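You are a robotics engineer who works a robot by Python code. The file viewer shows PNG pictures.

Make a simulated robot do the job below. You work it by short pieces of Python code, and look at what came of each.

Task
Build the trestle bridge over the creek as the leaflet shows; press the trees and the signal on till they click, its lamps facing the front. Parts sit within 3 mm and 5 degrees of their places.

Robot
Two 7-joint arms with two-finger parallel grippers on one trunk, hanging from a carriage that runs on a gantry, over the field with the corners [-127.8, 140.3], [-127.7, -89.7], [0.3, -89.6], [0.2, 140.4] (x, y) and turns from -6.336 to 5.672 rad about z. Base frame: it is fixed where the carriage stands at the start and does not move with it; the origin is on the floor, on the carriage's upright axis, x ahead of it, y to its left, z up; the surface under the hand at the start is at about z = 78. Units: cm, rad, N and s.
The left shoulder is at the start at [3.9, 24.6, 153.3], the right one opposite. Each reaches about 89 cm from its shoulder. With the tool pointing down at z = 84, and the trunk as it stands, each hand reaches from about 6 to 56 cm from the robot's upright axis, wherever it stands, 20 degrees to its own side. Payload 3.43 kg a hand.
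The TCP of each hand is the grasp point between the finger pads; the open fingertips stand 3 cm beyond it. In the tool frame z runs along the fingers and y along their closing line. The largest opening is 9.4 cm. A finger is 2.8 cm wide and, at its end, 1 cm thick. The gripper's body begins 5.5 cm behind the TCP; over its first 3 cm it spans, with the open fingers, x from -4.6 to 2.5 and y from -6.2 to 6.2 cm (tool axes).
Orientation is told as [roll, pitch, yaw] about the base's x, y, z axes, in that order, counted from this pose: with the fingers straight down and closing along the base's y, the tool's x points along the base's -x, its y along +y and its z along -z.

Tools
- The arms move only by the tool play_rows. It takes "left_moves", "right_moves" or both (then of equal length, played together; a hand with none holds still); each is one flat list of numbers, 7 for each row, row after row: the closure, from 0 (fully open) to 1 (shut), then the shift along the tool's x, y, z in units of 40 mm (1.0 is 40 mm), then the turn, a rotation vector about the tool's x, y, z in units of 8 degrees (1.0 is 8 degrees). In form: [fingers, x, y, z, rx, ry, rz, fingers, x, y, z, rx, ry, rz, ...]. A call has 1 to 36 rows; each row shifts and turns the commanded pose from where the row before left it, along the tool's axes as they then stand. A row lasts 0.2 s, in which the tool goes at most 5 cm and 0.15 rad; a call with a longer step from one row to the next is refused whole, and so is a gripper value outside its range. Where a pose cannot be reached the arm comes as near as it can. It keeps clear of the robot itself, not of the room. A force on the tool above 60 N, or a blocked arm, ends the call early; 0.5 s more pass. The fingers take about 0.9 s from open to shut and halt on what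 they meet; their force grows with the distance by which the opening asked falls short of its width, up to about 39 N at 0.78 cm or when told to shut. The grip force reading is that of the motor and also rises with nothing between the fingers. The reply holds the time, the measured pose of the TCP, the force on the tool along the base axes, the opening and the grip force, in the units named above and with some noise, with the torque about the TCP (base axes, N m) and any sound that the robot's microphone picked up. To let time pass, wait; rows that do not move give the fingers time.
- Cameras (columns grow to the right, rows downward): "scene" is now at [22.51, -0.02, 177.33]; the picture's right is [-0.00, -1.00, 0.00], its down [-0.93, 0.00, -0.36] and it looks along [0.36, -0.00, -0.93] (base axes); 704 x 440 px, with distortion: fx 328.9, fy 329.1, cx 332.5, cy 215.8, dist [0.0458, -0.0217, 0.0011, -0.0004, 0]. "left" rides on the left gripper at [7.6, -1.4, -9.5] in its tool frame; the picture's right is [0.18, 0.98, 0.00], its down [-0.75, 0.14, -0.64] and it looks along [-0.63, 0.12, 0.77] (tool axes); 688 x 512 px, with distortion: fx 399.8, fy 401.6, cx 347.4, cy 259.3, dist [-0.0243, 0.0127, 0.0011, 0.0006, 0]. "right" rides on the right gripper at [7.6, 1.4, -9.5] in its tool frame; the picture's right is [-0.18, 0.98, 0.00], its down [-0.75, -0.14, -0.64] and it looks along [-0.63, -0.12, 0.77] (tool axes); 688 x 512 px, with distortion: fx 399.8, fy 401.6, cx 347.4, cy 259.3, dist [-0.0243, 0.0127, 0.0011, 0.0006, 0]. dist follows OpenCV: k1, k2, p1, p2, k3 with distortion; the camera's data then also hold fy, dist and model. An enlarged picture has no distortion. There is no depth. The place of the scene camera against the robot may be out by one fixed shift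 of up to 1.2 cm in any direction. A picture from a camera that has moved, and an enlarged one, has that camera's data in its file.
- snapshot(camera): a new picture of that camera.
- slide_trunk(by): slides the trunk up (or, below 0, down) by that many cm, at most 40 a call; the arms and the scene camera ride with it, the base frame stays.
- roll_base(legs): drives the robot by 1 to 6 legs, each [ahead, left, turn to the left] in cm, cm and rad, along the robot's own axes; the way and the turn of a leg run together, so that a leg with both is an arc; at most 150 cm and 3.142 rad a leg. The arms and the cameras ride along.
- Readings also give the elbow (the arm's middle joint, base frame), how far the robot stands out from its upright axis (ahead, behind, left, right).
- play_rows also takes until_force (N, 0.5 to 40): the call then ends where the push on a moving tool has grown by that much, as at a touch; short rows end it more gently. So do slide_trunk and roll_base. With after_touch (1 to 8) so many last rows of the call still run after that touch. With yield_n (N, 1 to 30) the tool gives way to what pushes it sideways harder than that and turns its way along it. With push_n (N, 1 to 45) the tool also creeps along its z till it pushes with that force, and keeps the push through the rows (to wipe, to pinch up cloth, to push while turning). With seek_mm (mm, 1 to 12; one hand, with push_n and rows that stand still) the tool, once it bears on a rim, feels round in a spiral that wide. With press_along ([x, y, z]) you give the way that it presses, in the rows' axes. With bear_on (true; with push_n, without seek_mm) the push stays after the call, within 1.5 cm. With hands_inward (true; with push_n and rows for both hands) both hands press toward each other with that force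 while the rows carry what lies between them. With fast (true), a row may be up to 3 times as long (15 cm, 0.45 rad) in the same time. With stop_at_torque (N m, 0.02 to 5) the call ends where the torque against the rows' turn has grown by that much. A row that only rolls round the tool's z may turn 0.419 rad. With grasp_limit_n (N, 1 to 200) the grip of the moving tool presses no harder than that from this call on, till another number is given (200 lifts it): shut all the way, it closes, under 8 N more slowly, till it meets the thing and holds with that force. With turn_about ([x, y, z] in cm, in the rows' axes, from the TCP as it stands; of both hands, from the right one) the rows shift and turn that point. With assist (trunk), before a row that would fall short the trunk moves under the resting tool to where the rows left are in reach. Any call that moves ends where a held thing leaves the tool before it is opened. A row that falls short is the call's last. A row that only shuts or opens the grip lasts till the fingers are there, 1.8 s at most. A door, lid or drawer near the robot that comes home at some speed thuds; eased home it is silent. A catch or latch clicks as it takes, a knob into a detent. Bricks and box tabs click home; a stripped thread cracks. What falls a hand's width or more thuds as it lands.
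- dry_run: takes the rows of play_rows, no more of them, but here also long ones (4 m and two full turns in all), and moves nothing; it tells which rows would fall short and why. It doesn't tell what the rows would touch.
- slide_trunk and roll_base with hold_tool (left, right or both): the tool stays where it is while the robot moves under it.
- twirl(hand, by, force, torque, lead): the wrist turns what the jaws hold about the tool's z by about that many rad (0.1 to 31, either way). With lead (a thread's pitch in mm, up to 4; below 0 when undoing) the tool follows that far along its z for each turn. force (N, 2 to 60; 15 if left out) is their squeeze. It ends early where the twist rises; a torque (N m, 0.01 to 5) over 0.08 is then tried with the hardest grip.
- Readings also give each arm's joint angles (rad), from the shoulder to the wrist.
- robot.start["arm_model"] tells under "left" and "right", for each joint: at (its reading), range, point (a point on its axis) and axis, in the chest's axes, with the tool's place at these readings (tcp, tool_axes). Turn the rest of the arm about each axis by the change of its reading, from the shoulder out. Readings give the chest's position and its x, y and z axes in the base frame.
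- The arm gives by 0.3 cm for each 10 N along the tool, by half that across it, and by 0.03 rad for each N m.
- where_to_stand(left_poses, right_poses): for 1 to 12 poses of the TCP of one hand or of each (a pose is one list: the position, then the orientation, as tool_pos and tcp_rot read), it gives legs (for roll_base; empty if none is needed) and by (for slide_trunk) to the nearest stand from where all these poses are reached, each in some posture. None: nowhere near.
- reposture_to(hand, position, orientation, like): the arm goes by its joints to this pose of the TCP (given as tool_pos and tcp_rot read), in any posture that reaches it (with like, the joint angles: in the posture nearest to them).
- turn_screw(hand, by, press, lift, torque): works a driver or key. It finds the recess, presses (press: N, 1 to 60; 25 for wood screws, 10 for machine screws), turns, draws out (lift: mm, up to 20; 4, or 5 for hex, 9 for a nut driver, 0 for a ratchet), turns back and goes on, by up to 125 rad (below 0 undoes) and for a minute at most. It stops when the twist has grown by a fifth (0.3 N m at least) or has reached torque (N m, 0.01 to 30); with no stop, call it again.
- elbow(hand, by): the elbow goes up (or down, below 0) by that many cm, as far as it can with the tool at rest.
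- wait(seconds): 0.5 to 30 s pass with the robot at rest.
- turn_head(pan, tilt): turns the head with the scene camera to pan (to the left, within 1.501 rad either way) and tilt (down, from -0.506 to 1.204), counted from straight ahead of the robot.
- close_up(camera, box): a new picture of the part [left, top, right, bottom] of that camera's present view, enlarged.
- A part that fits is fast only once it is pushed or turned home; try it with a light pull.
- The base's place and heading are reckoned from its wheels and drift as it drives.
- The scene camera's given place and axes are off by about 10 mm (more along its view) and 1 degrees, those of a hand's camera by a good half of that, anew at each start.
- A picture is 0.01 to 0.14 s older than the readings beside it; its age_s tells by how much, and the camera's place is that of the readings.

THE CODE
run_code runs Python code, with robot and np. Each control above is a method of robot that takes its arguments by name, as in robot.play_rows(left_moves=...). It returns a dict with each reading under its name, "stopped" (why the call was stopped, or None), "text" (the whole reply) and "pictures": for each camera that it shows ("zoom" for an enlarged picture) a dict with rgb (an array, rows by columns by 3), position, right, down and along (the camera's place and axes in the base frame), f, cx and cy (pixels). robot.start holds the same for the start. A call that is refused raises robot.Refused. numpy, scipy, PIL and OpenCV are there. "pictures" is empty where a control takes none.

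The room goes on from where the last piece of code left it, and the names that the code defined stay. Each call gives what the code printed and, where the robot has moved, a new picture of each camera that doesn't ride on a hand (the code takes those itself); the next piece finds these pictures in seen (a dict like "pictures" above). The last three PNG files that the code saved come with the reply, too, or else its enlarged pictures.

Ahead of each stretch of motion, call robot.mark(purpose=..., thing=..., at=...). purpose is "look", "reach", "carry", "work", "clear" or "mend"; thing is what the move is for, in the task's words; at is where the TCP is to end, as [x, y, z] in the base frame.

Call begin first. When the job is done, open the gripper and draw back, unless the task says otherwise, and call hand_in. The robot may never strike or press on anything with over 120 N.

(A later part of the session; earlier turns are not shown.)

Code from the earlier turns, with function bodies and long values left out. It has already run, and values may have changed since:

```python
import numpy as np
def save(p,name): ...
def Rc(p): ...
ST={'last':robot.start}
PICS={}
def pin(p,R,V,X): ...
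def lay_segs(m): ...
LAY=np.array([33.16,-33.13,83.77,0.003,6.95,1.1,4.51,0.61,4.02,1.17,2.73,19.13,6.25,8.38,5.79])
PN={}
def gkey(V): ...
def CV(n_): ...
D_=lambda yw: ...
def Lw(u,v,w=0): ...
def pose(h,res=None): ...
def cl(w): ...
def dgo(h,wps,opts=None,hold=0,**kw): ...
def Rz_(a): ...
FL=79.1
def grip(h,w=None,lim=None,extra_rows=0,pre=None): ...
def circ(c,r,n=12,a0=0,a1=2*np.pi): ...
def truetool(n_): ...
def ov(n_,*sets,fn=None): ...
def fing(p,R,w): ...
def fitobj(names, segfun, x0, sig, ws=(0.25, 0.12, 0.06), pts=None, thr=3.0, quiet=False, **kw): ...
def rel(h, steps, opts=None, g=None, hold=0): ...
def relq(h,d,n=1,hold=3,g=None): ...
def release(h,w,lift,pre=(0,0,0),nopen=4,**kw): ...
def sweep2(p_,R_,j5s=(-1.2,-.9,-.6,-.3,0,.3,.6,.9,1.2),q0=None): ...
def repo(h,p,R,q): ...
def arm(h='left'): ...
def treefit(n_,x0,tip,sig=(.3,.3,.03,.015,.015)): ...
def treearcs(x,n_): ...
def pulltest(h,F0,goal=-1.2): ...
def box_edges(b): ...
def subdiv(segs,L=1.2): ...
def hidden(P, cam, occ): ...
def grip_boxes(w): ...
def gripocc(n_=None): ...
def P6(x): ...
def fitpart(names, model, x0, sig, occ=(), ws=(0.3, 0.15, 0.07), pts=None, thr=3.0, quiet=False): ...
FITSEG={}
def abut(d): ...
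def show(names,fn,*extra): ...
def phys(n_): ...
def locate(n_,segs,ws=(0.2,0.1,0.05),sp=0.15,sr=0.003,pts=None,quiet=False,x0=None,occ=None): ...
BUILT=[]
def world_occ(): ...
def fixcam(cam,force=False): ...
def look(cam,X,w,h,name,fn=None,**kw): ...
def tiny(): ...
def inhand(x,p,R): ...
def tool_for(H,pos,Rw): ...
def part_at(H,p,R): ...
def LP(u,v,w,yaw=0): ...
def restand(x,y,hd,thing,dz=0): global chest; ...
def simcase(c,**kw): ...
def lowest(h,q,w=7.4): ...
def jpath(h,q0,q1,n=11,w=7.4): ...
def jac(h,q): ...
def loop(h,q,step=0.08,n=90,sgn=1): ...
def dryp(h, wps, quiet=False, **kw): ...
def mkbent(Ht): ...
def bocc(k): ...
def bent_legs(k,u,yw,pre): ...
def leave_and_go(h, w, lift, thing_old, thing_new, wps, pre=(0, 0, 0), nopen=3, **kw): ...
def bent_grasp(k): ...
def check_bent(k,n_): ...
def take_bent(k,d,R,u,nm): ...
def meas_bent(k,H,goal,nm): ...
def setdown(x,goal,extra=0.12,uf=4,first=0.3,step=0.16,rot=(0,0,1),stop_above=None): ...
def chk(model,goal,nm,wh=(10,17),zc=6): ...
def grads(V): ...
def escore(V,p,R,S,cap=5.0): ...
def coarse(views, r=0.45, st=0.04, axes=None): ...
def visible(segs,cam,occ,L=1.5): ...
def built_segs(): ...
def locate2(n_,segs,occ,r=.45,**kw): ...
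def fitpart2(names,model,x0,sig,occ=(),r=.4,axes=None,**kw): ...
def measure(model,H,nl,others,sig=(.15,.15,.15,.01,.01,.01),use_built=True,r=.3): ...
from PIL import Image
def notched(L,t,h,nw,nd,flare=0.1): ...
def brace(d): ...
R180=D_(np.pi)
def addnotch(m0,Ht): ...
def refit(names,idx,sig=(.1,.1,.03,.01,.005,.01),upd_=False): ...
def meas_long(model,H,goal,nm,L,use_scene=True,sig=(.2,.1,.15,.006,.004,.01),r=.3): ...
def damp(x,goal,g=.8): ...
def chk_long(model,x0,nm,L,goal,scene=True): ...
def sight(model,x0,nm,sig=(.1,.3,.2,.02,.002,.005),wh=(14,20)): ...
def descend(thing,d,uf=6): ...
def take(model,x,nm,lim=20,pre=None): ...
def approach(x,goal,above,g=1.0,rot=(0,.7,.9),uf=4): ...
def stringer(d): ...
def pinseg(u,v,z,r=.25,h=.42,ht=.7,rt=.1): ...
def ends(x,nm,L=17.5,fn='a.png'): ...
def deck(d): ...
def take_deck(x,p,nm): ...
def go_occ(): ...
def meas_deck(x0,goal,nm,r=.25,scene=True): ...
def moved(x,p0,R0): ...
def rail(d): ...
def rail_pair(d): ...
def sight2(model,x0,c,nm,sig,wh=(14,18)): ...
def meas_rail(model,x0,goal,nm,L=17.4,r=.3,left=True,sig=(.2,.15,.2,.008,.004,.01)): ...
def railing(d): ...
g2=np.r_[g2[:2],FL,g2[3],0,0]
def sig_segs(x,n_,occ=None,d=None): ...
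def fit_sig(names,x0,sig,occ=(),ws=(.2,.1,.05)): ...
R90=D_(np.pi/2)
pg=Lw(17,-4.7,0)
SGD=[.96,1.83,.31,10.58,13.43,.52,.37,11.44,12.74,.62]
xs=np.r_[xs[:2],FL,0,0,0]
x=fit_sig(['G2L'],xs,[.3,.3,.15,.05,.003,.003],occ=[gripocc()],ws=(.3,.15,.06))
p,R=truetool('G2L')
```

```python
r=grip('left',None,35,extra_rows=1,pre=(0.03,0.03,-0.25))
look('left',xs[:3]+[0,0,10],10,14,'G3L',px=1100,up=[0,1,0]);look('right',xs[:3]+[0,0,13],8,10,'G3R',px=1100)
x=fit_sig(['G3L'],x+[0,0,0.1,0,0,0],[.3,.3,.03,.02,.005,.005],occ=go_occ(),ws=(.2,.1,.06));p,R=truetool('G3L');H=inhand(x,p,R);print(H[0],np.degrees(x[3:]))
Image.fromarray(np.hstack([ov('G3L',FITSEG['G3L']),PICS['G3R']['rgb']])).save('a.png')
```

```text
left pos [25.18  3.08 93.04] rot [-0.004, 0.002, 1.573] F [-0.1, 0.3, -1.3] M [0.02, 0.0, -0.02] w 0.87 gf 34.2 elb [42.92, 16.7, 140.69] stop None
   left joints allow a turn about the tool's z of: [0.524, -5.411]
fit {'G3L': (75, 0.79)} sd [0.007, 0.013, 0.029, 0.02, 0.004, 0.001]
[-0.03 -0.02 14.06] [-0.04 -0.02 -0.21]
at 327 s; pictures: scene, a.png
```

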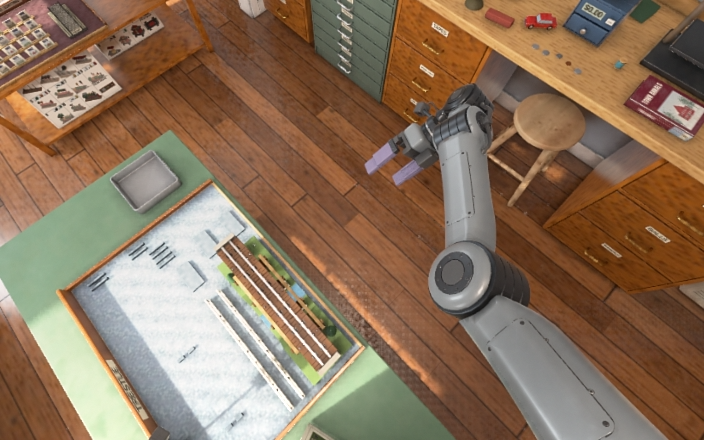

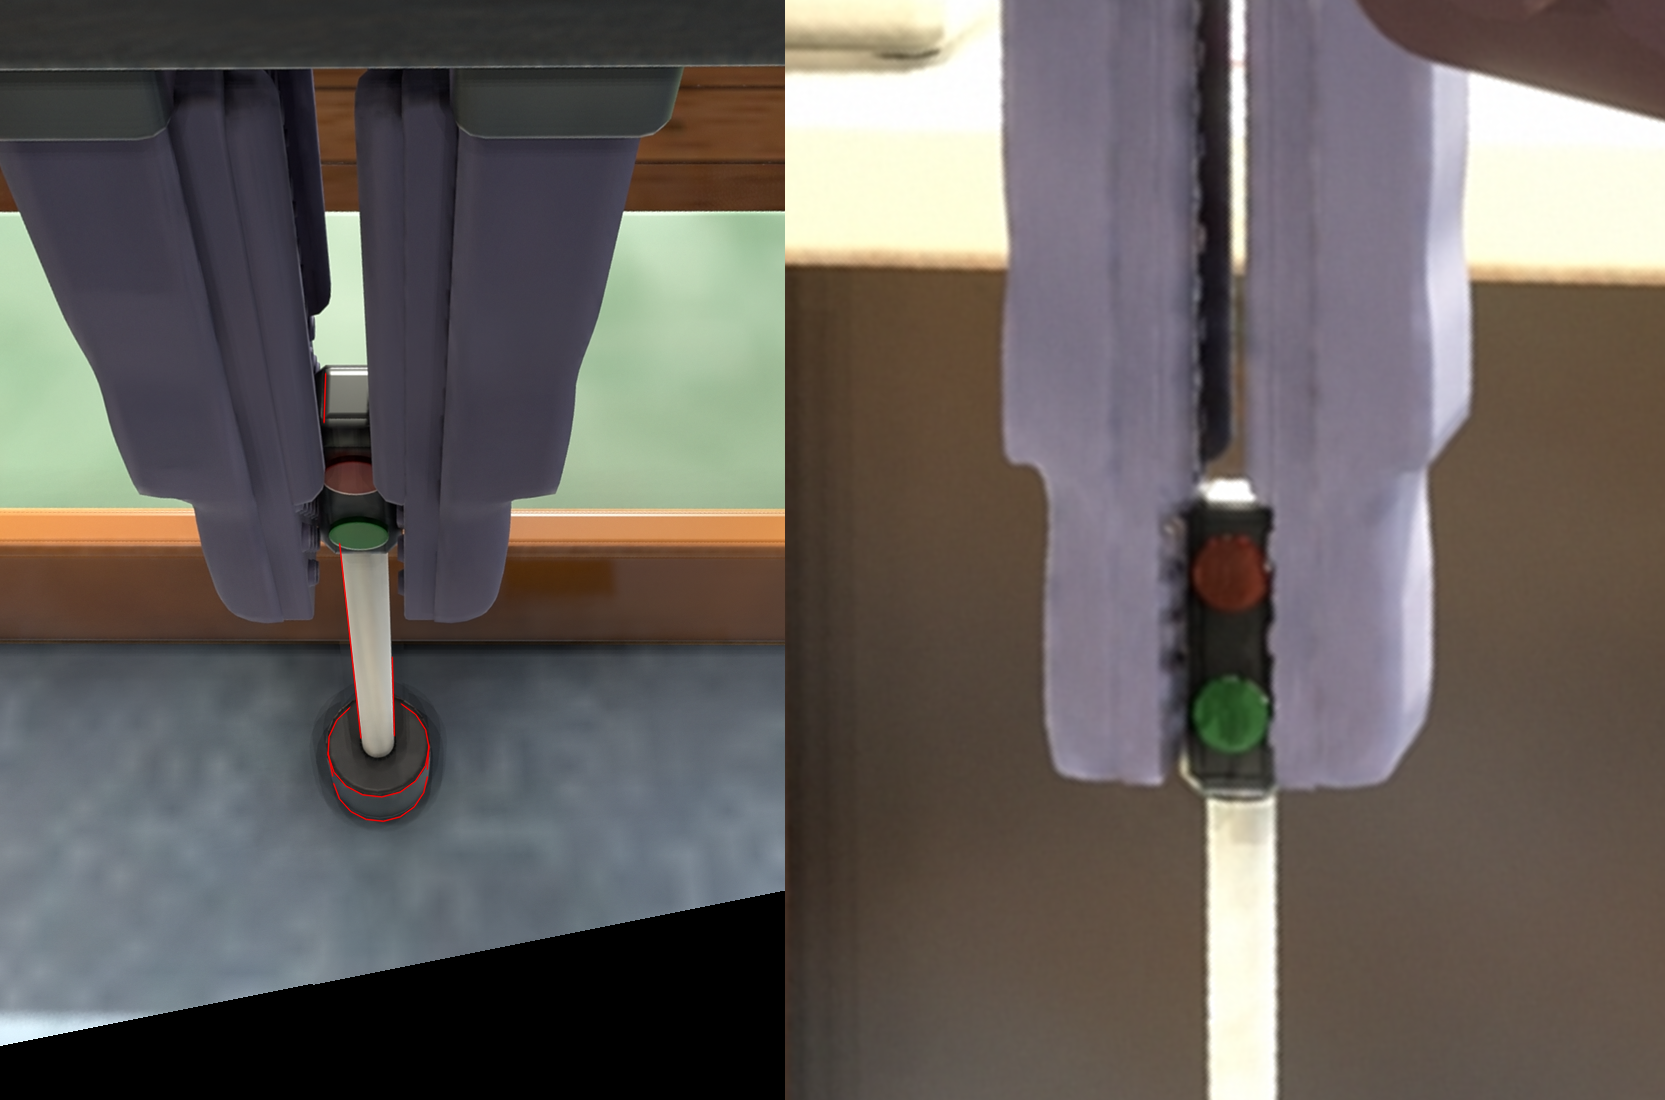

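```python
goal=LP(17,-4.7,0,0);pt,Rt=tool_for(H,Lw(17.05,-4.8,2.0),Rz_(LAY[3]));p,R=pose('left')
robot.mark(purpose='carry',thing='signal',at=(pt-[0,0,2]).tolist())
r=dgo('left',[(p+[0.2,-.4,3],R,1),((50,-9,99),Rt,1),((57,-28,100.5),Rt,1),((55.8,-39.5,100.6),Rt,1),(pt+[0.6,-.2,.8],Rt,1),(pt,Rt,1)],hold=2,blend=3,v=3.0)
def meas_sig(x0,nm):
    look('right',x0[:3]+[0,0,5],9,17,nm+'R',px=1300);look('left',x0[:3]+[0,1,1],16,16,nm+'L',px=1300,up=[0,1,0])
    PN.pop(gkey(PICS[nm+'L']),None)
    locate2(nm+'L',np.concatenate([lay_segs(LAY)]+built_segs()),world_occ()+go_occ()+[(*P6(x0),[(-1,1,-1,1,0,1.9),(-.35,.35,-.35,.35,0,13)],-.05)])
    xp=part_at(H,*truetool(nm+'L'));print('  via hand camera',xp[:3]-goal[:3],np.degrees(xp[3:]-goal[3:]))
    x=fit_sig([nm+'R',nm+'L'],xp,[.2,.2,.15,.02,.006,.006],occ=go_occ(),ws=(.2,.1,.05))
    print('  off goal',x[:3]-goal[:3],np.degrees(x[3:6]-goal[3:6]))
    pk=np.array(circ(Lw(17,-4.7,.9),.13,6)+circ(Lw(17,-4.7,0),.25,8))
    Image.fromarray(np.hstack([ov(n_,FITSEG[n_],pk) for n_ in(nm+'L',nm+'R')])).save('a.png');return x
x=meas_sig(part_at(H,*pose('left')),'G4')
```

```text
left pos [ 50.49 -37.67  99.36] rot [0.001, 0.001, 1.571] F [-0.8, 0.9, 0.1] M [-0.03, -0.03, 0.0] w 0.87 gf 34.1 elb [50.72, -10.49, 134.91] stop None
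   left joints allow a turn about the tool's z of: [1.745, -4.712]
locate G4L shift [ 0.09 -0.2  -0.03] rot [-0.03 -0.1   0.1 ] 243 in1 0.74
  via hand camera [ 0.32 -0.1   1.94] [ 0.23 -0.09 -0.11]
fit {'G4R': (112, 0.68), 'G4L': (109, 0.39)} sd [0.004, 0.007, 0.005, 0.017, 0.002, 0.001]
  off goal [0.32 0.   1.98] [ 0.04  0.09 -0.21]
at 333 s; pictures: scene, a.png
```

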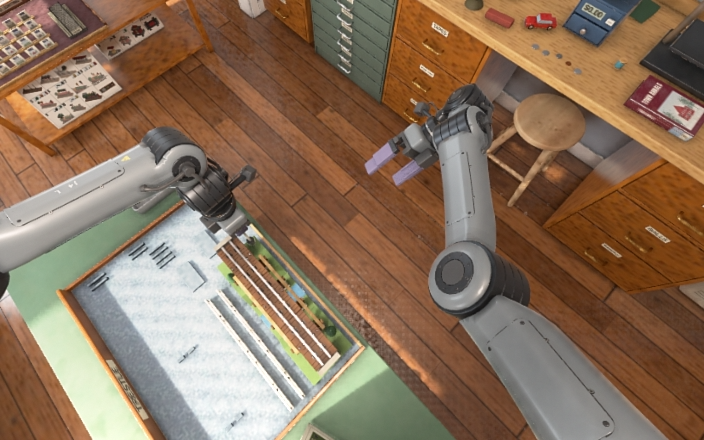

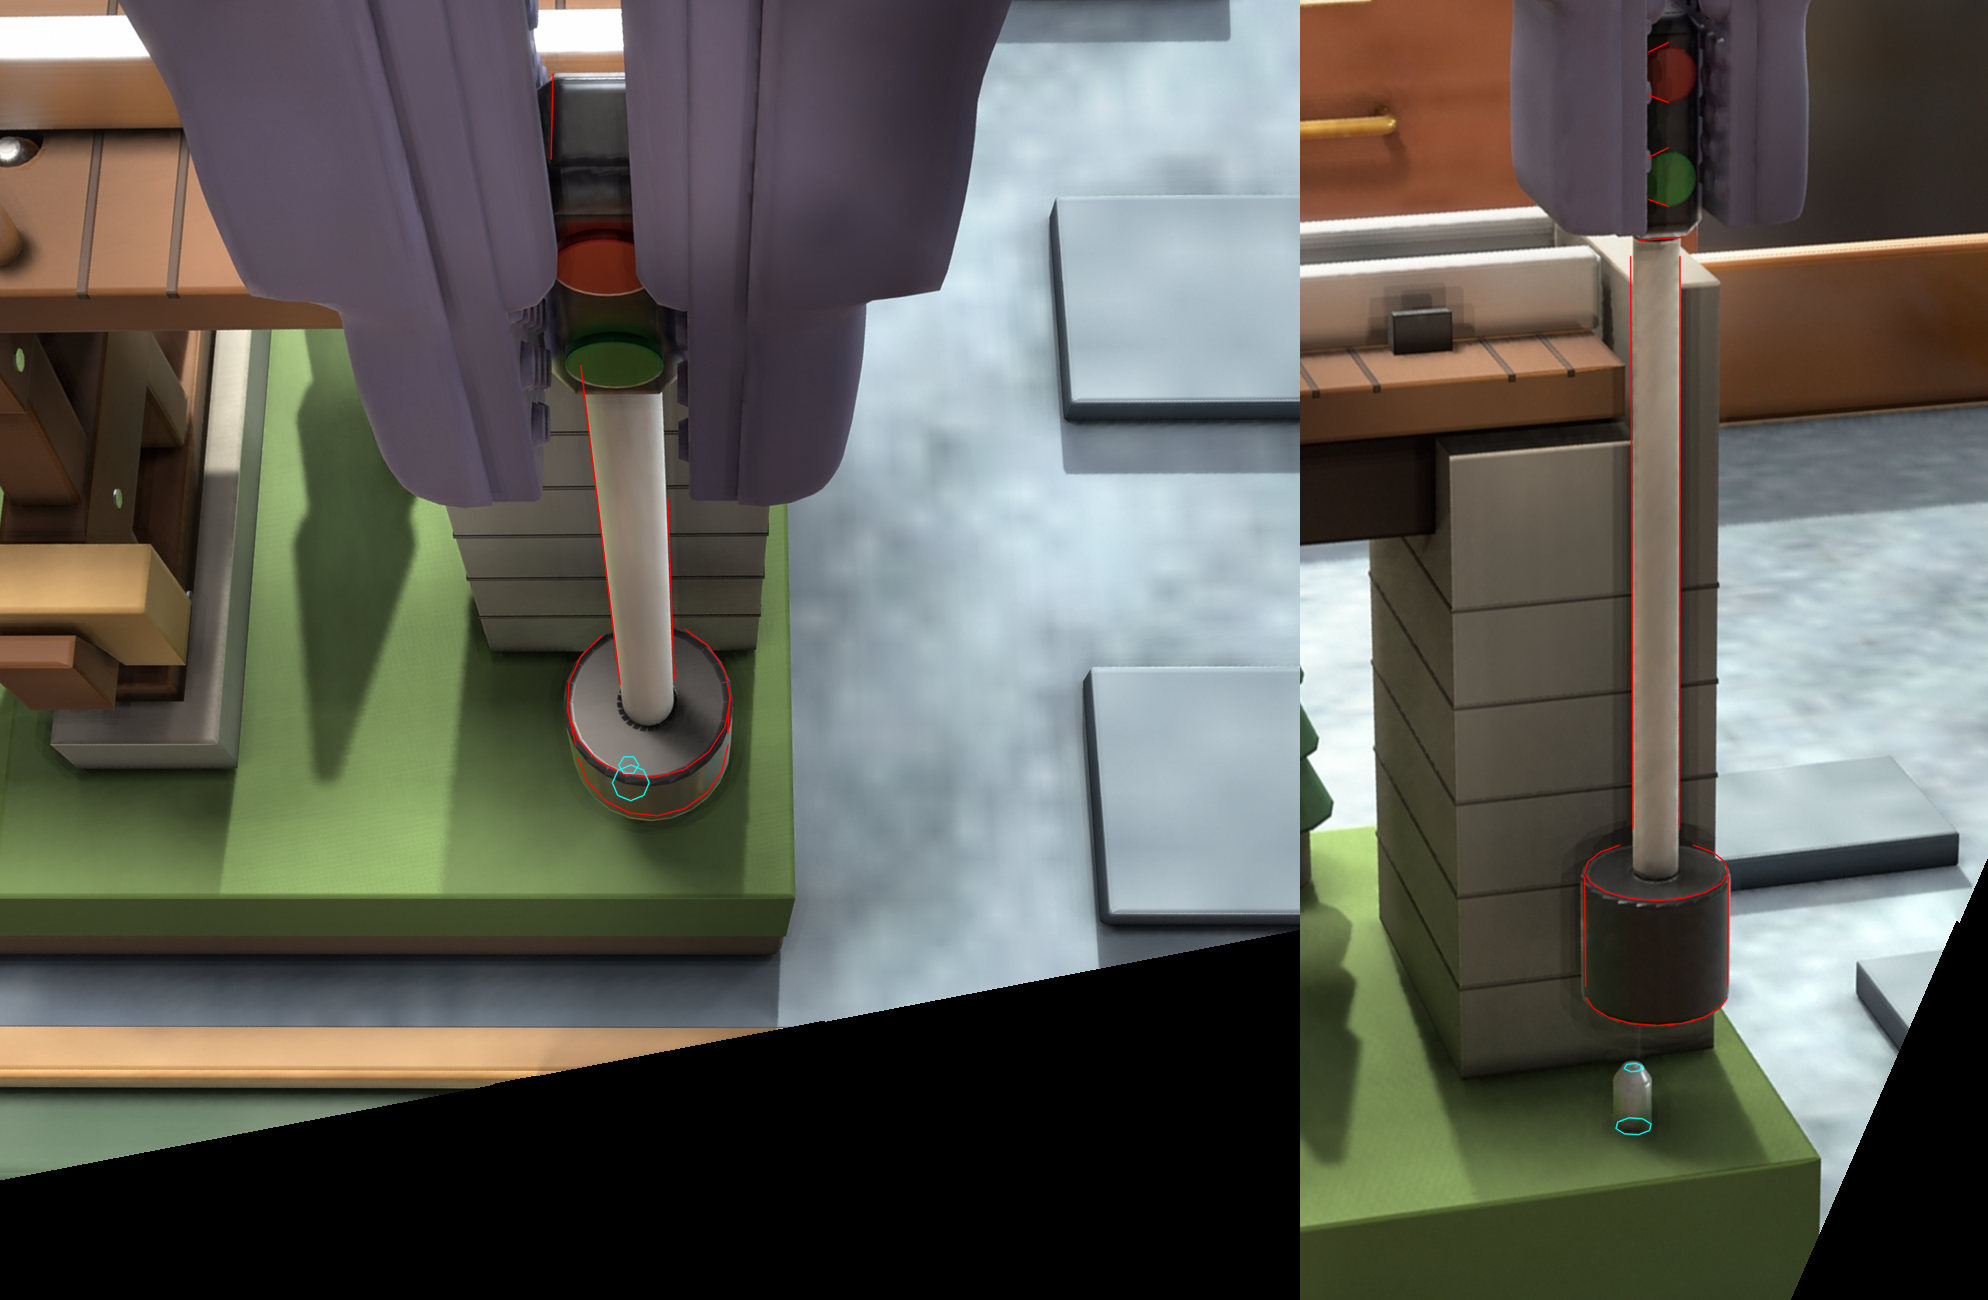

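```python
p0,R0=pose('left');xx=x.copy();xx[1]-=.05
r=approach(xx,goal,1.1,g=.88,rot=(0,0,0))
def meas_sig2(x0,nm):
    look('right',x0[:3]+[0,0,1],6,8,nm+'R',px=1000);look('scene',x0[:3]+[0,0,1],6,8,nm+'S',px=1000)
    x=fit_sig([nm+'R',nm+'S'],x0,[.2,.2,.15,.002,.003,.003],occ=go_occ()+world_occ(),ws=(.2,.1,.05))
    print('  off goal',x[:3]-goal[:3],np.degrees(x[3:6]-goal[3:6]))
    pk=np.array(circ(Lw(17,-4.7,.9),.13,6)+circ(Lw(17,-4.7,0),.25,8))
    Image.fromarray(np.hstack([ov(n_,FITSEG[n_],pk) for n_ in(nm+'S',nm+'R')])).save('a.png');return x
SGD[0]=1.0;SGD[1]=1.8
x=meas_sig2(moved(xx,p0,R0),'G5')
V=CV('SBR');q=pin(V['position'],Rc(V),V,[Lw(17,-4.7,.9)])[0].astype(int);pk=np.array(circ(Lw(17,-4.7,.9),.13,6)+circ(Lw(17,-4.7,0),.25,8))
Image.fromarray(np.hstack([PICS['SBR']['rgb'][q[1]-40:q[1]+50,q[0]-40:q[0]+40],ov('SBR',pk)[q[1]-40:q[1]+50,q[0]-40:q[0]+40]])).resize((800,450),Image.BICUBIC).save('b.png')
```

```text
correct [-0.29  0.04] down 0.88 turn [-0.  0. -0.]
left pos [ 50.3  -37.71  98.38] rot [0.001, 0.001, 1.571] F [-1.0, 1.0, 0.0] M [-0.01, -0.03, 0.01] w 0.87 gf 33.9 elb [50.52, -10.82, 133.92] stop None
   left joints allow a turn about the tool's z of: [1.745, -4.712]
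   moved [-0.41 -0.09 -0.97]
locate fix_scene shift [-0.01 -0.    0.02] rot [-0. -0.  0.] 200 in1 0.98
fit {'G5R': (94, 0.57), 'G5S': (109, 0.39)} sd [0.003, 0.004, 0.003, 0.002, 0.001, 0.001]
  off goal [-0.01 -0.02  0.94] [ 0.09  0.27 -0.18]
at 334 s; pictures: scene, a.png, b.png
```

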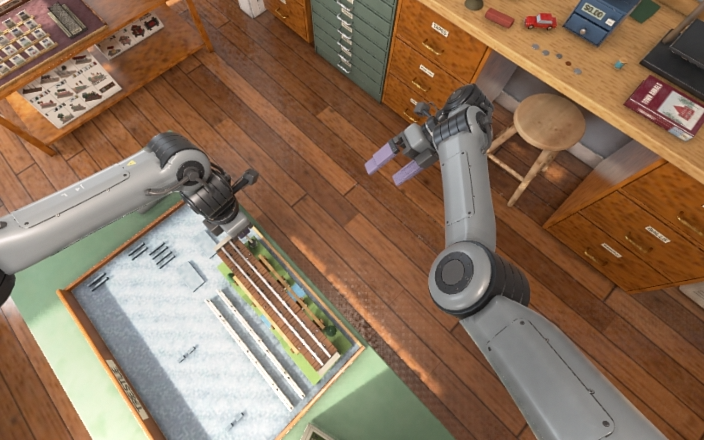

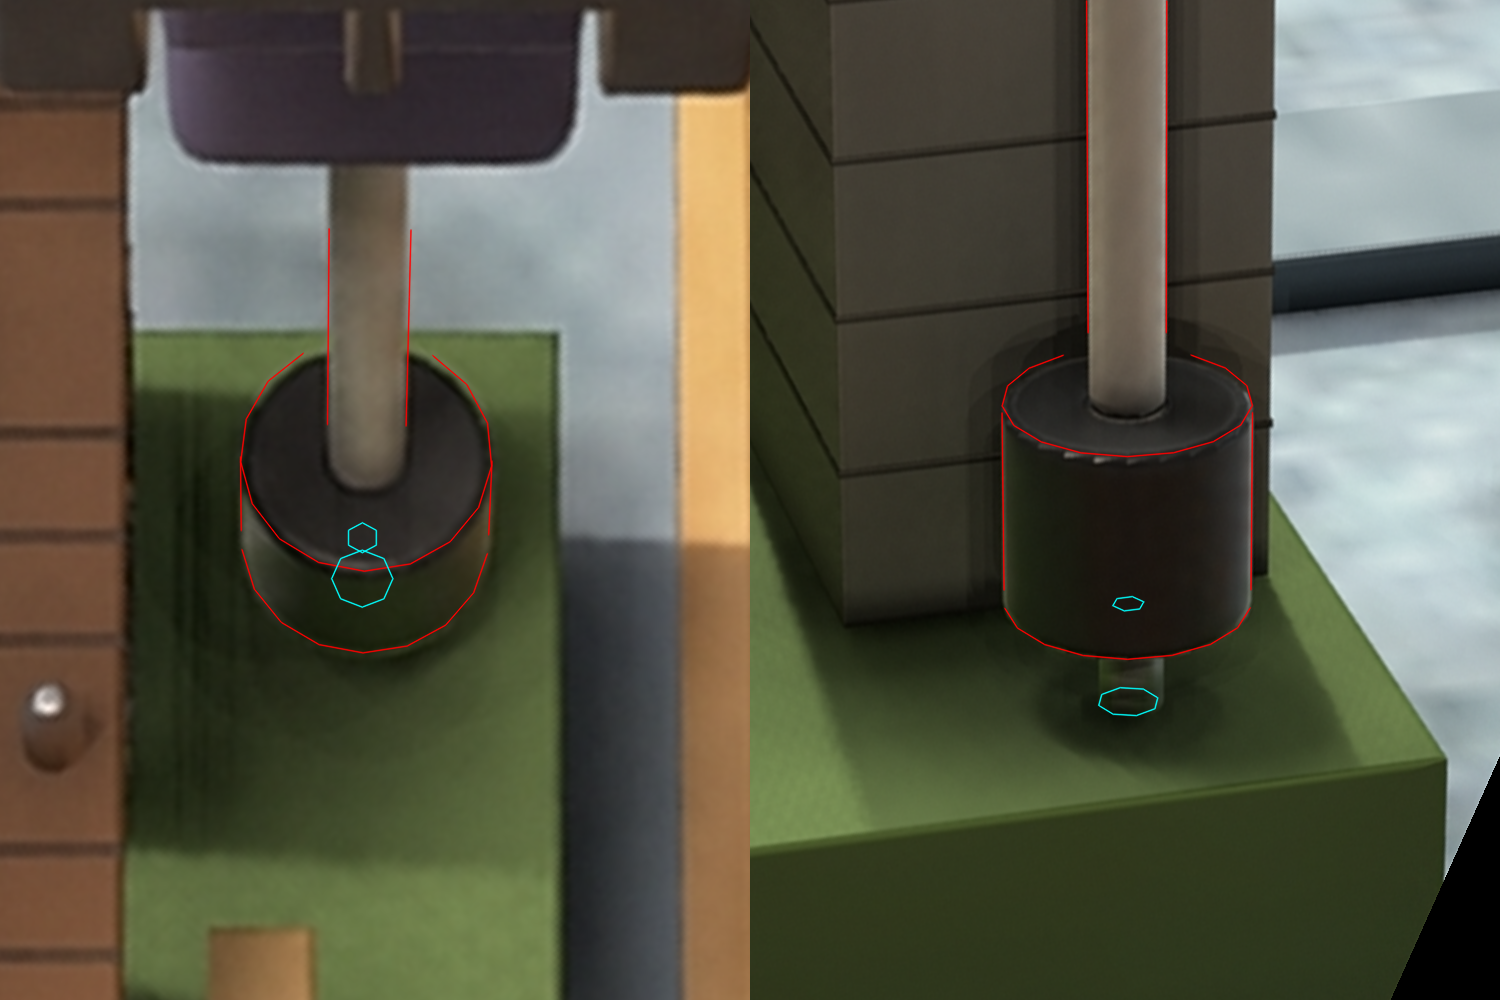

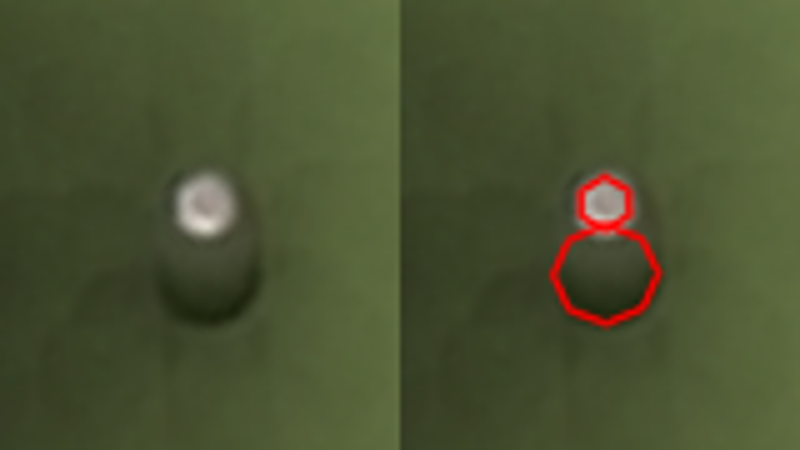

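```python
p0,R0=pose('left');robot.mark(purpose='work',thing='signal',at=(p0+[0,0,-.94]).tolist())
r=rel('left',[([0.03,0.02,-0.75],5)],{'until_force':5},hold=0)
if not r['stopped']:
    r=rel('left',[([0,0,-0.62],6)],{'until_force':14},hold=3)
print([l for l in r['text'].split('\n') if 'heard' in l])
x=meas_sig2(np.r_[goal[:3]+[0,0,.05],x[3:]],'G6')
```

```text
left pos [ 50.26 -37.69  97.79] rot [0.002, -0.001, 1.571] F [0.5, 0.5, 0.1] M [0.09, 0.03, -0.02] w 0.87 gf 34.3 elb [50.61, -11.12, 133.78] stop None
   left joints allow a turn about the tool's z of: [1.745, -4.712]
   moved [ 0.15 -0.14 -0.74]
left pos [ 50.32 -37.69  97.51] rot [0.002, -0.001, 1.571] F [-3.7, 3.1, 11.1] M [0.08, 0.05, -0.02] w 0.87 gf 34.4 elb [50.78, -10.95, 133.8] stop None
   left joints allow a turn about the tool's z of: [1.745, -4.712] | heard: snap
   moved [ 0.02  0.13 -0.2 ]
['heard: snap']
locate fix_right shift [ 0.01  0.01 -0.01] rot [ 0.   -0.   -0.01] 310 in1 0.93
locate fix_scene shift [0.   0.01 0.03] rot [ 0.02 -0.02 -0.  ] 200 in1 0.98
fit {'G6R': (95, 0.55), 'G6S': (106, 0.42)} sd [0.003, 0.004, 0.003, 0.002, 0.001, 0.001]
  off goal [ 0.   -0.01  0.02] [0.09 0.18 0.11]
at 337 s; pictures: scene, a.png
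```

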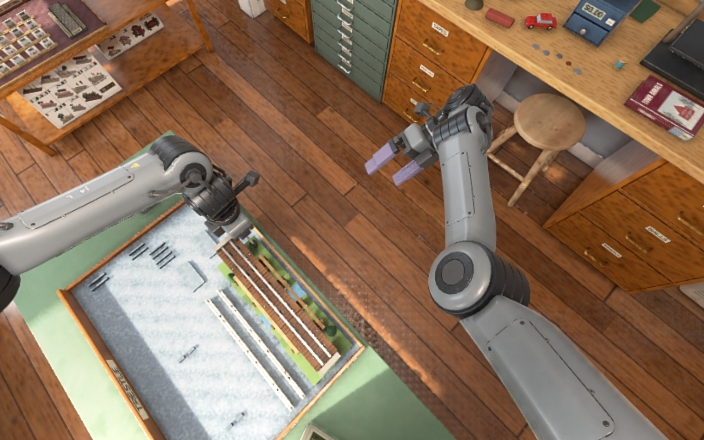

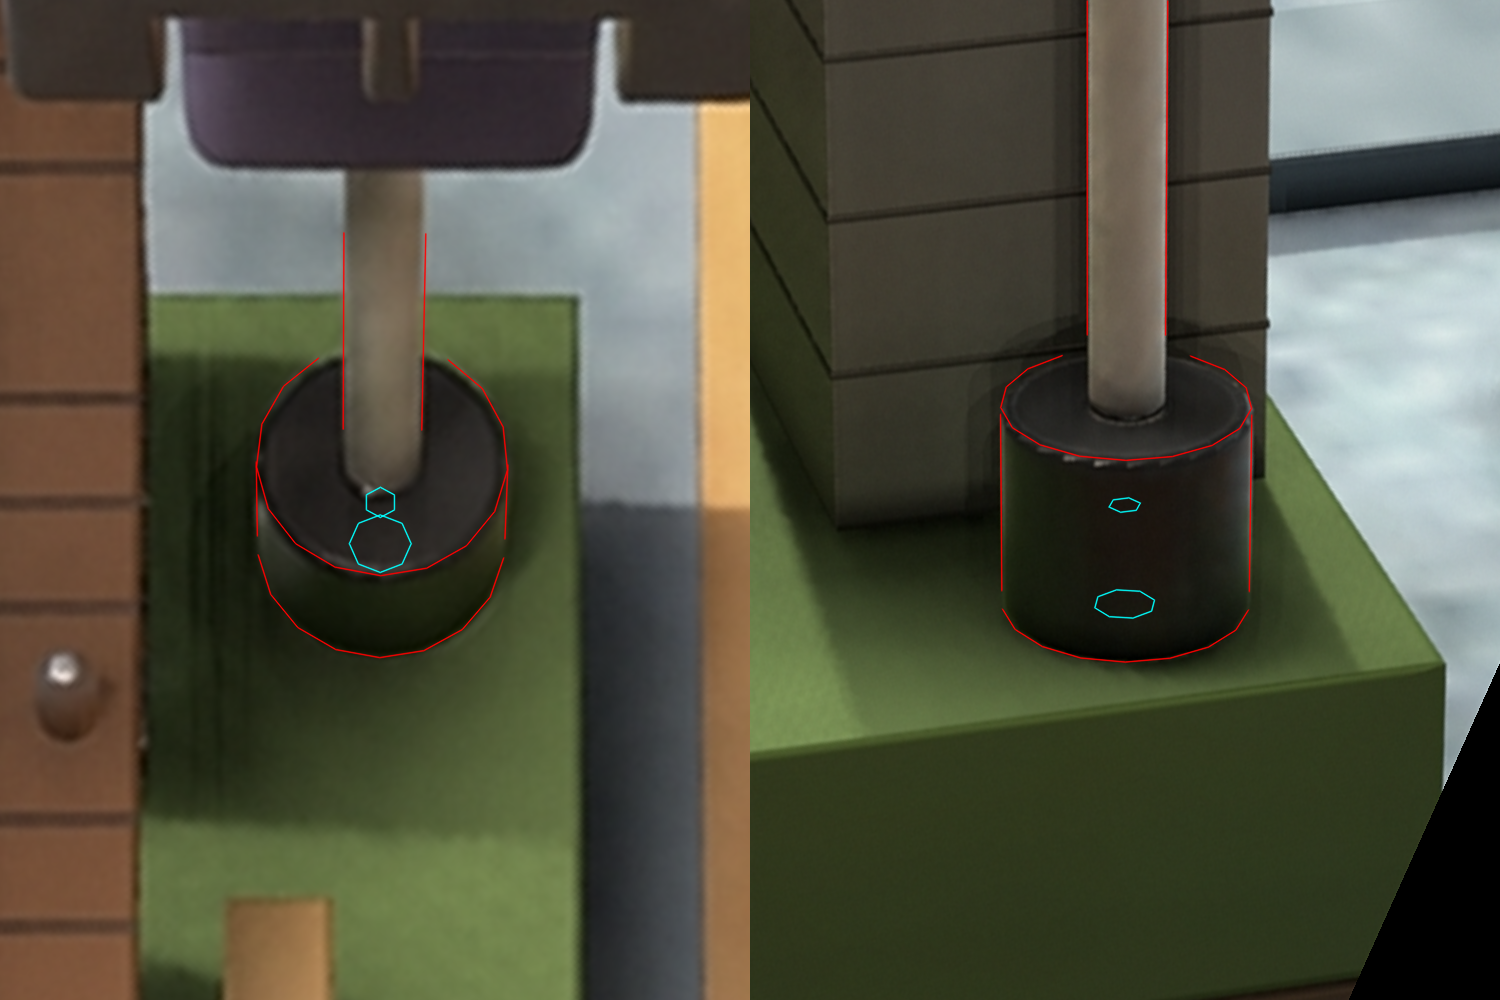

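```python
F,snd=pulltest('left',np.array(ST['last']['left_contact_force']))
x=meas_sig2(np.r_[goal[:3]+[0,0,.02],x[3:]],'G7')
```

```text
[-0.03, 0.025, 0.286] F [-2.0, 1.4, 3.2] M [0.01, 0.02, 0.0] z 97.51 []
[-0.012, 0.008, 0.12] F [-3.2, 0.9, 0.6] M [0.03, 0.05, 0.01] z 97.51 []
[-0.019, 0.005, 0.06] F [-0.5, -0.2, -3.4] M [-0.03, -0.03, -0.02] z 97.51 []
locate fix_right shift [-0.03 -0.01  0.01] rot [0.   0.03 0.01] 310 in1 0.93
fit {'G7R': (94, 0.57), 'G7S': (101, 0.45)} sd [0.003, 0.004, 0.003, 0.002, 0.001, 0.001]
  off goal [ 0.   -0.03  0.03] [ 0.09 -0.06  0.06]
at 340 s; pictures: scene, a.png
```

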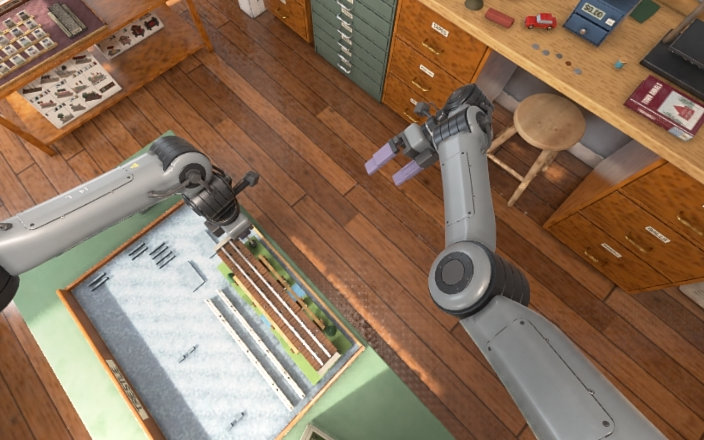

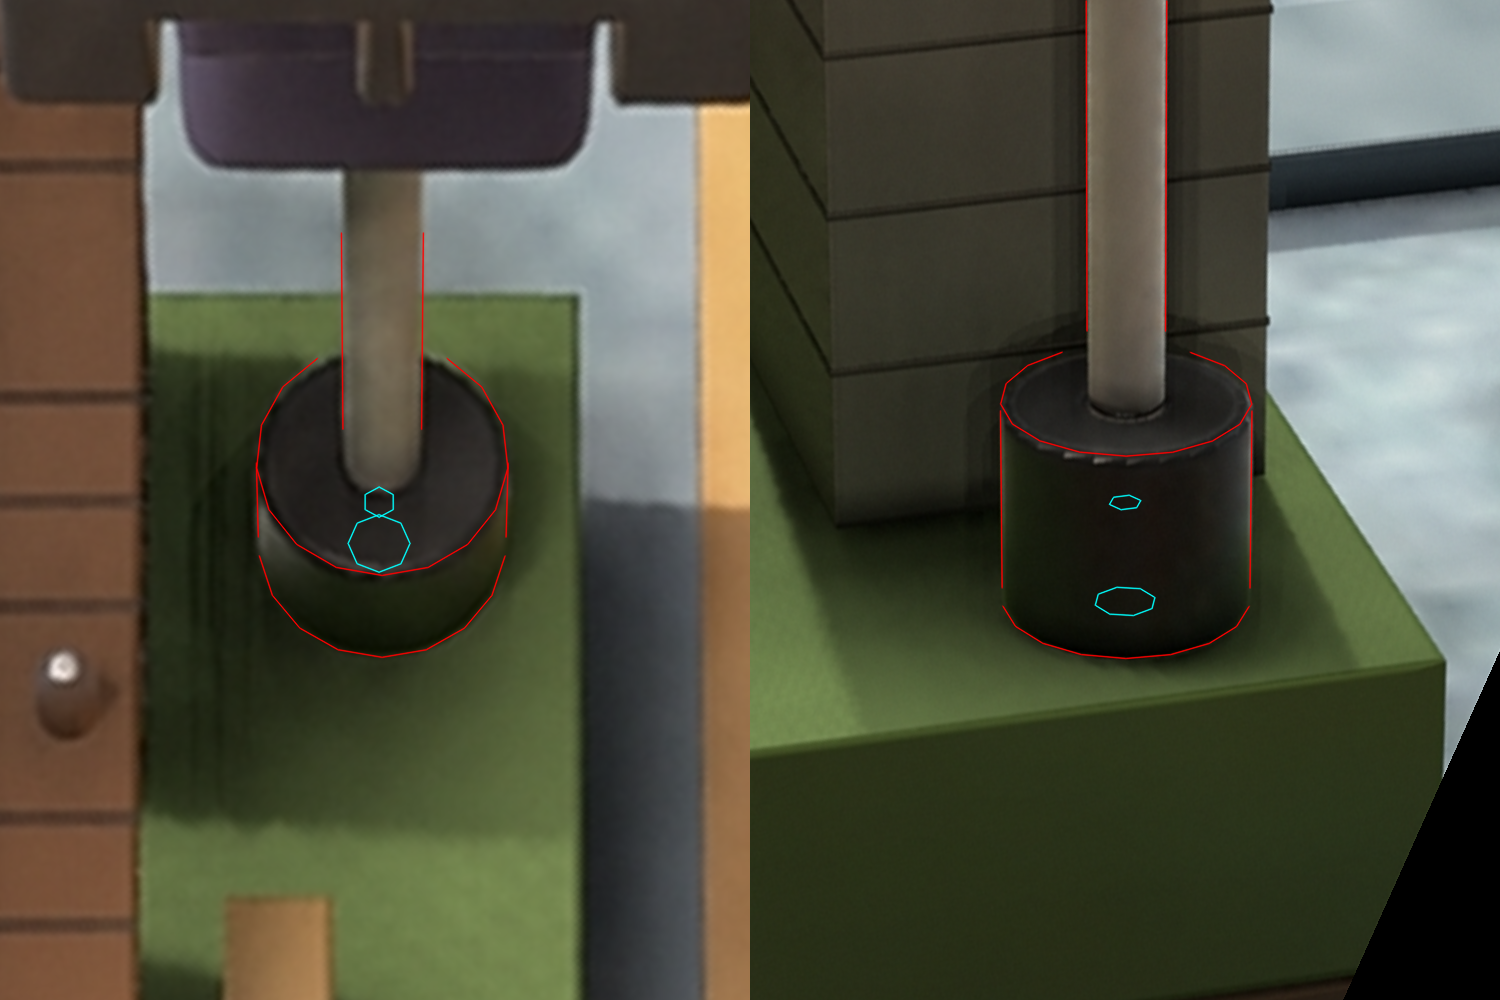

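```python
Rb=D_(np.pi+g2[3]);p,R=pose('left')
r=leave_and_go('left',3.0,5.5,'signal','railing',[((36,-24,101),D_(np.pi*.95),cl(2.2)),((g2[0]+.2,g2[1]+.6,94),Rb,cl(2.0)),((g2[0],g2[1]+.15,86.6),Rb,cl(2.0))],pre=(0,0,-.06),blend=2.5,nopen=4)
x,q=sight2(railing,g2,g2[:3]+[-1,0,2],'N1L',(.2,.3,.2,.02,.003,.003))
look('right',Lw(0,0,6),42,18,'RBR',px=2000);look('scene',Lw(0,0,8),14,42,'SBR',px=2000);save(PICS['RBR'],'b.png')
refit(['SBR','RBR'],range(10,13),upd_=True)
```

```text
left pos [ 31.4  -22.59  86.61] rot [-0.003, -0.001, 3.134] F [-0.2, 0.0, 0.1] M [-0.01, 0.0, -0.02] w 2.08 gf 0.0 elb [47.4, -2.02, 127.76] stop None
   left joints allow a turn about the tool's z of: [3.316, -6.283]
   q [0.798, 0.827, -1.833, 1.892, -0.848, -0.724, 0.033] card clearance 23.9 tool [ 31.28 -22.75  86.7 ] chest z 145.77
fit {'N1L': (229, 0.97)} sd [0.051, 0.003, 0.056, 0.0, 0.001, 0.003]
tool in part frame [0.08 0.16 7.37] yaw diff 0.26 seen - known [-0.02  0.03  0.23]
locate fix_right shift [ 0.01 -0.01 -0.01] rot [-0.   -0.01 -0.  ] 312 in1 0.88
locate fix_scene shift [ 0.01 -0.01 -0.11] rot [-0.02  0.03  0.01] 199 in1 0.99
10 [-11.62  -0.1    9.61] [0.07 0.06 0.07] top [-11.62  -0.1   10.89]
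11 [ 0.02 -0.07  9.61] [0.42 0.13 0.08] top [ 0.02 -0.07 10.89]
12 [11.65  0.02  9.59] [0.27 0.02 0.06] top [11.65  0.02 10.87]
at 346 s; pictures: scene, a.png, b.png
```

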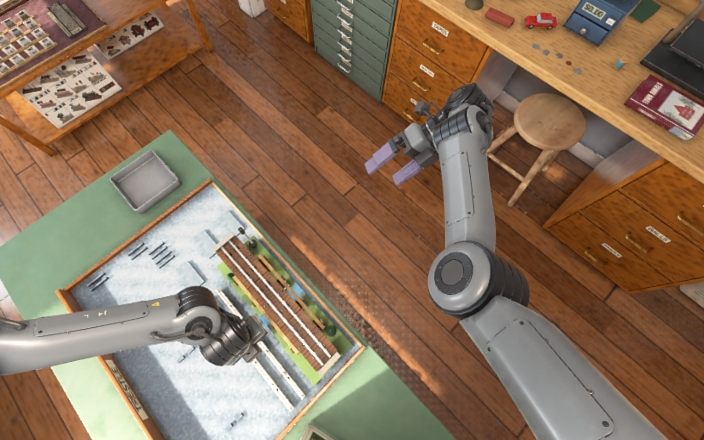

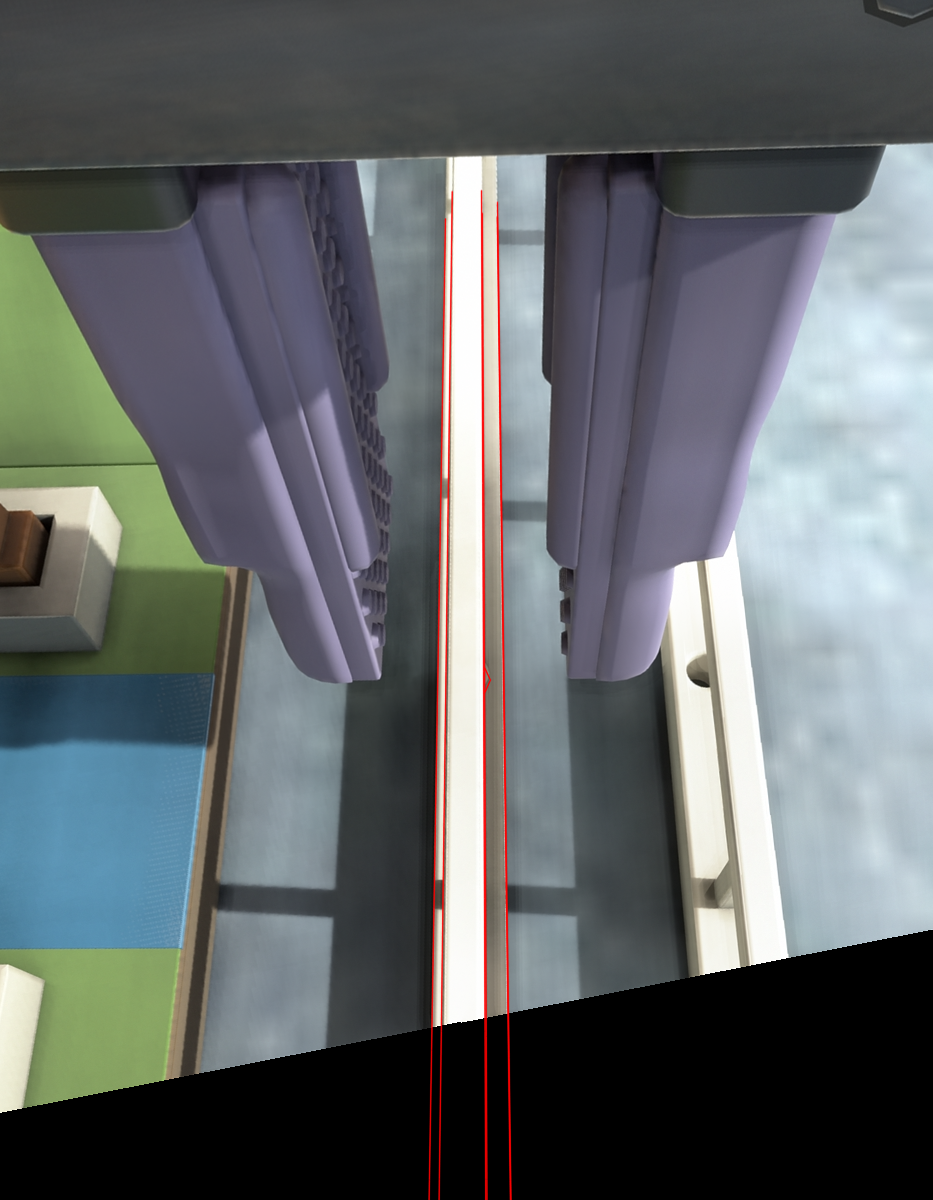

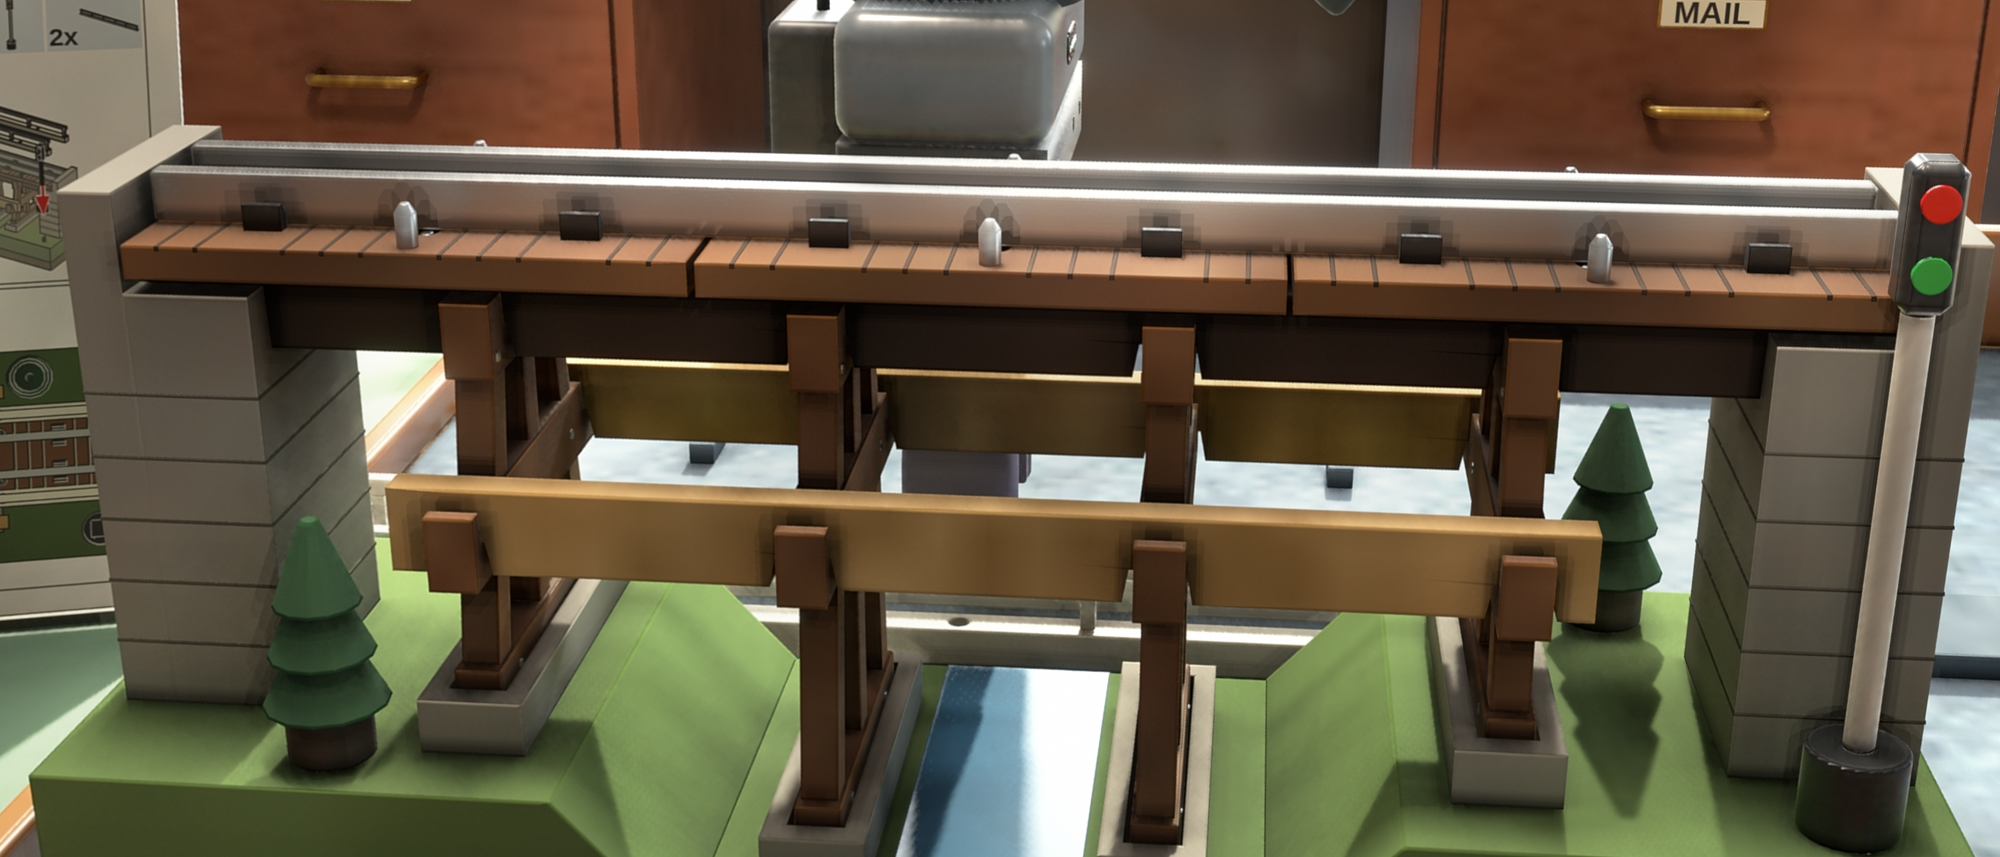

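```python
def sigmodel(d):return [([-.31,0,2.5],[-.31,0,10]),([.31,0,2.5],[.31,0,10])],[(-1,1,-1,1,0,1.8),(-.33,.33,-.33,.33,0,10.6),(-.55,.55,-.65,.55,10.55,13.45)]
BUILT.append((np.r_[17,-4.7,0,0,0,0],sigmodel))
r=descend('railing',np.array([-0.05,-0.14,-2.65]))
x,q=sight2(railing,x,g2[:3]+[0,0,2],'N2L',(.05,.3,.2,.02,.003,.003),wh=(10,13))
if not r['stopped'] and abs(q[1])<.25:
    r=grip('left',None,30,extra_rows=1,pre=(0,-q[1],0) if abs(q[1])>.09 else None)
    p,R=pose('left');H=inhand(np.r_[p+R@[-q[0],0,q[2]],np.arctan2(R[1,0],R[0,0]),0,0],p,R)
    goal=LP(0.01,2.45,10.3,0);goal[3]+=np.radians(.3)
    pt,Rt=tool_for(H,Lw(0.05,2.5,12.1),Rz_(goal[3]))
    if 0.25<ST['last']['left_grip_width']<0.55:
        robot.mark(purpose='carry',thing='railing',at=(pt-[0,0,1.8]).tolist())
        r=dgo('left',[(p+[0,.3,8],R,1),((pt[0],-23.5,pt[2]+1.3),Rt,1),(pt+[0,0,1.3],Rt,1),(pt,Rt,1)],hold=2,blend=2.5)
        x=meas_rail(railing,part_at(H,*pose('left')),goal,'N3')
```

```text
left pos [ 31.09 -22.74  84.01] rot [-0.003, -0.001, 3.134] F [0.5, -0.1, 0.0] M [0.04, -0.02, 0.03] w 2.08 gf 0.0 elb [46.7, -2.89, 126.57] stop None
   left joints allow a turn about the tool's z of: [3.316, -5.934]
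   moved [-0.16 -0.09 -2.57]
fit {'N2L': (187, 0.84)} sd [0.037, 0.002, 0.038, 0.0, 0.001, 0.003]
tool in part frame [-0.07  0.1   4.83] yaw diff 0.25 seen - known [-0.01 -0.04 -0.03]
left pos [ 31.16 -22.95  84.04] rot [-0.002, -0.001, 3.135] F [-0.6, -0.2, -0.3] M [-0.02, 0.01, 0.02] w 0.39 gf 39.5 elb [46.73, -3.17, 126.68] stop None
   left joints allow a turn about the tool's z of: [3.316, -5.934]
left pos [ 33.44 -30.64 100.31] rot [-0.002, 0.0, -3.141] F [-0.2, -1.0, 0.0] M [0.0, 0.01, -0.02] w 0.39 gf 39.3 elb [51.83, -10.15, 136.2] stop None
   left joints allow a turn about the tool's z of: [3.665, -2.443]
locate fix_scene shift [-0.    0.    0.01] rot [ 0.   -0.01 -0.01] 172 in1 0.98
fit {'N3R': (588, 0.74), 'N3S': (240, 0.68)} sd [0.004, 0.006, 0.002, 0.0, 0.002, 0.0]
  off goal [ 0.24 -0.09  1.55] [-0.35  0.08 -0.05] vs predicted [-0.08  0.01 -0.22]
at 353 s; pictures: scene, b.png, a.png
```

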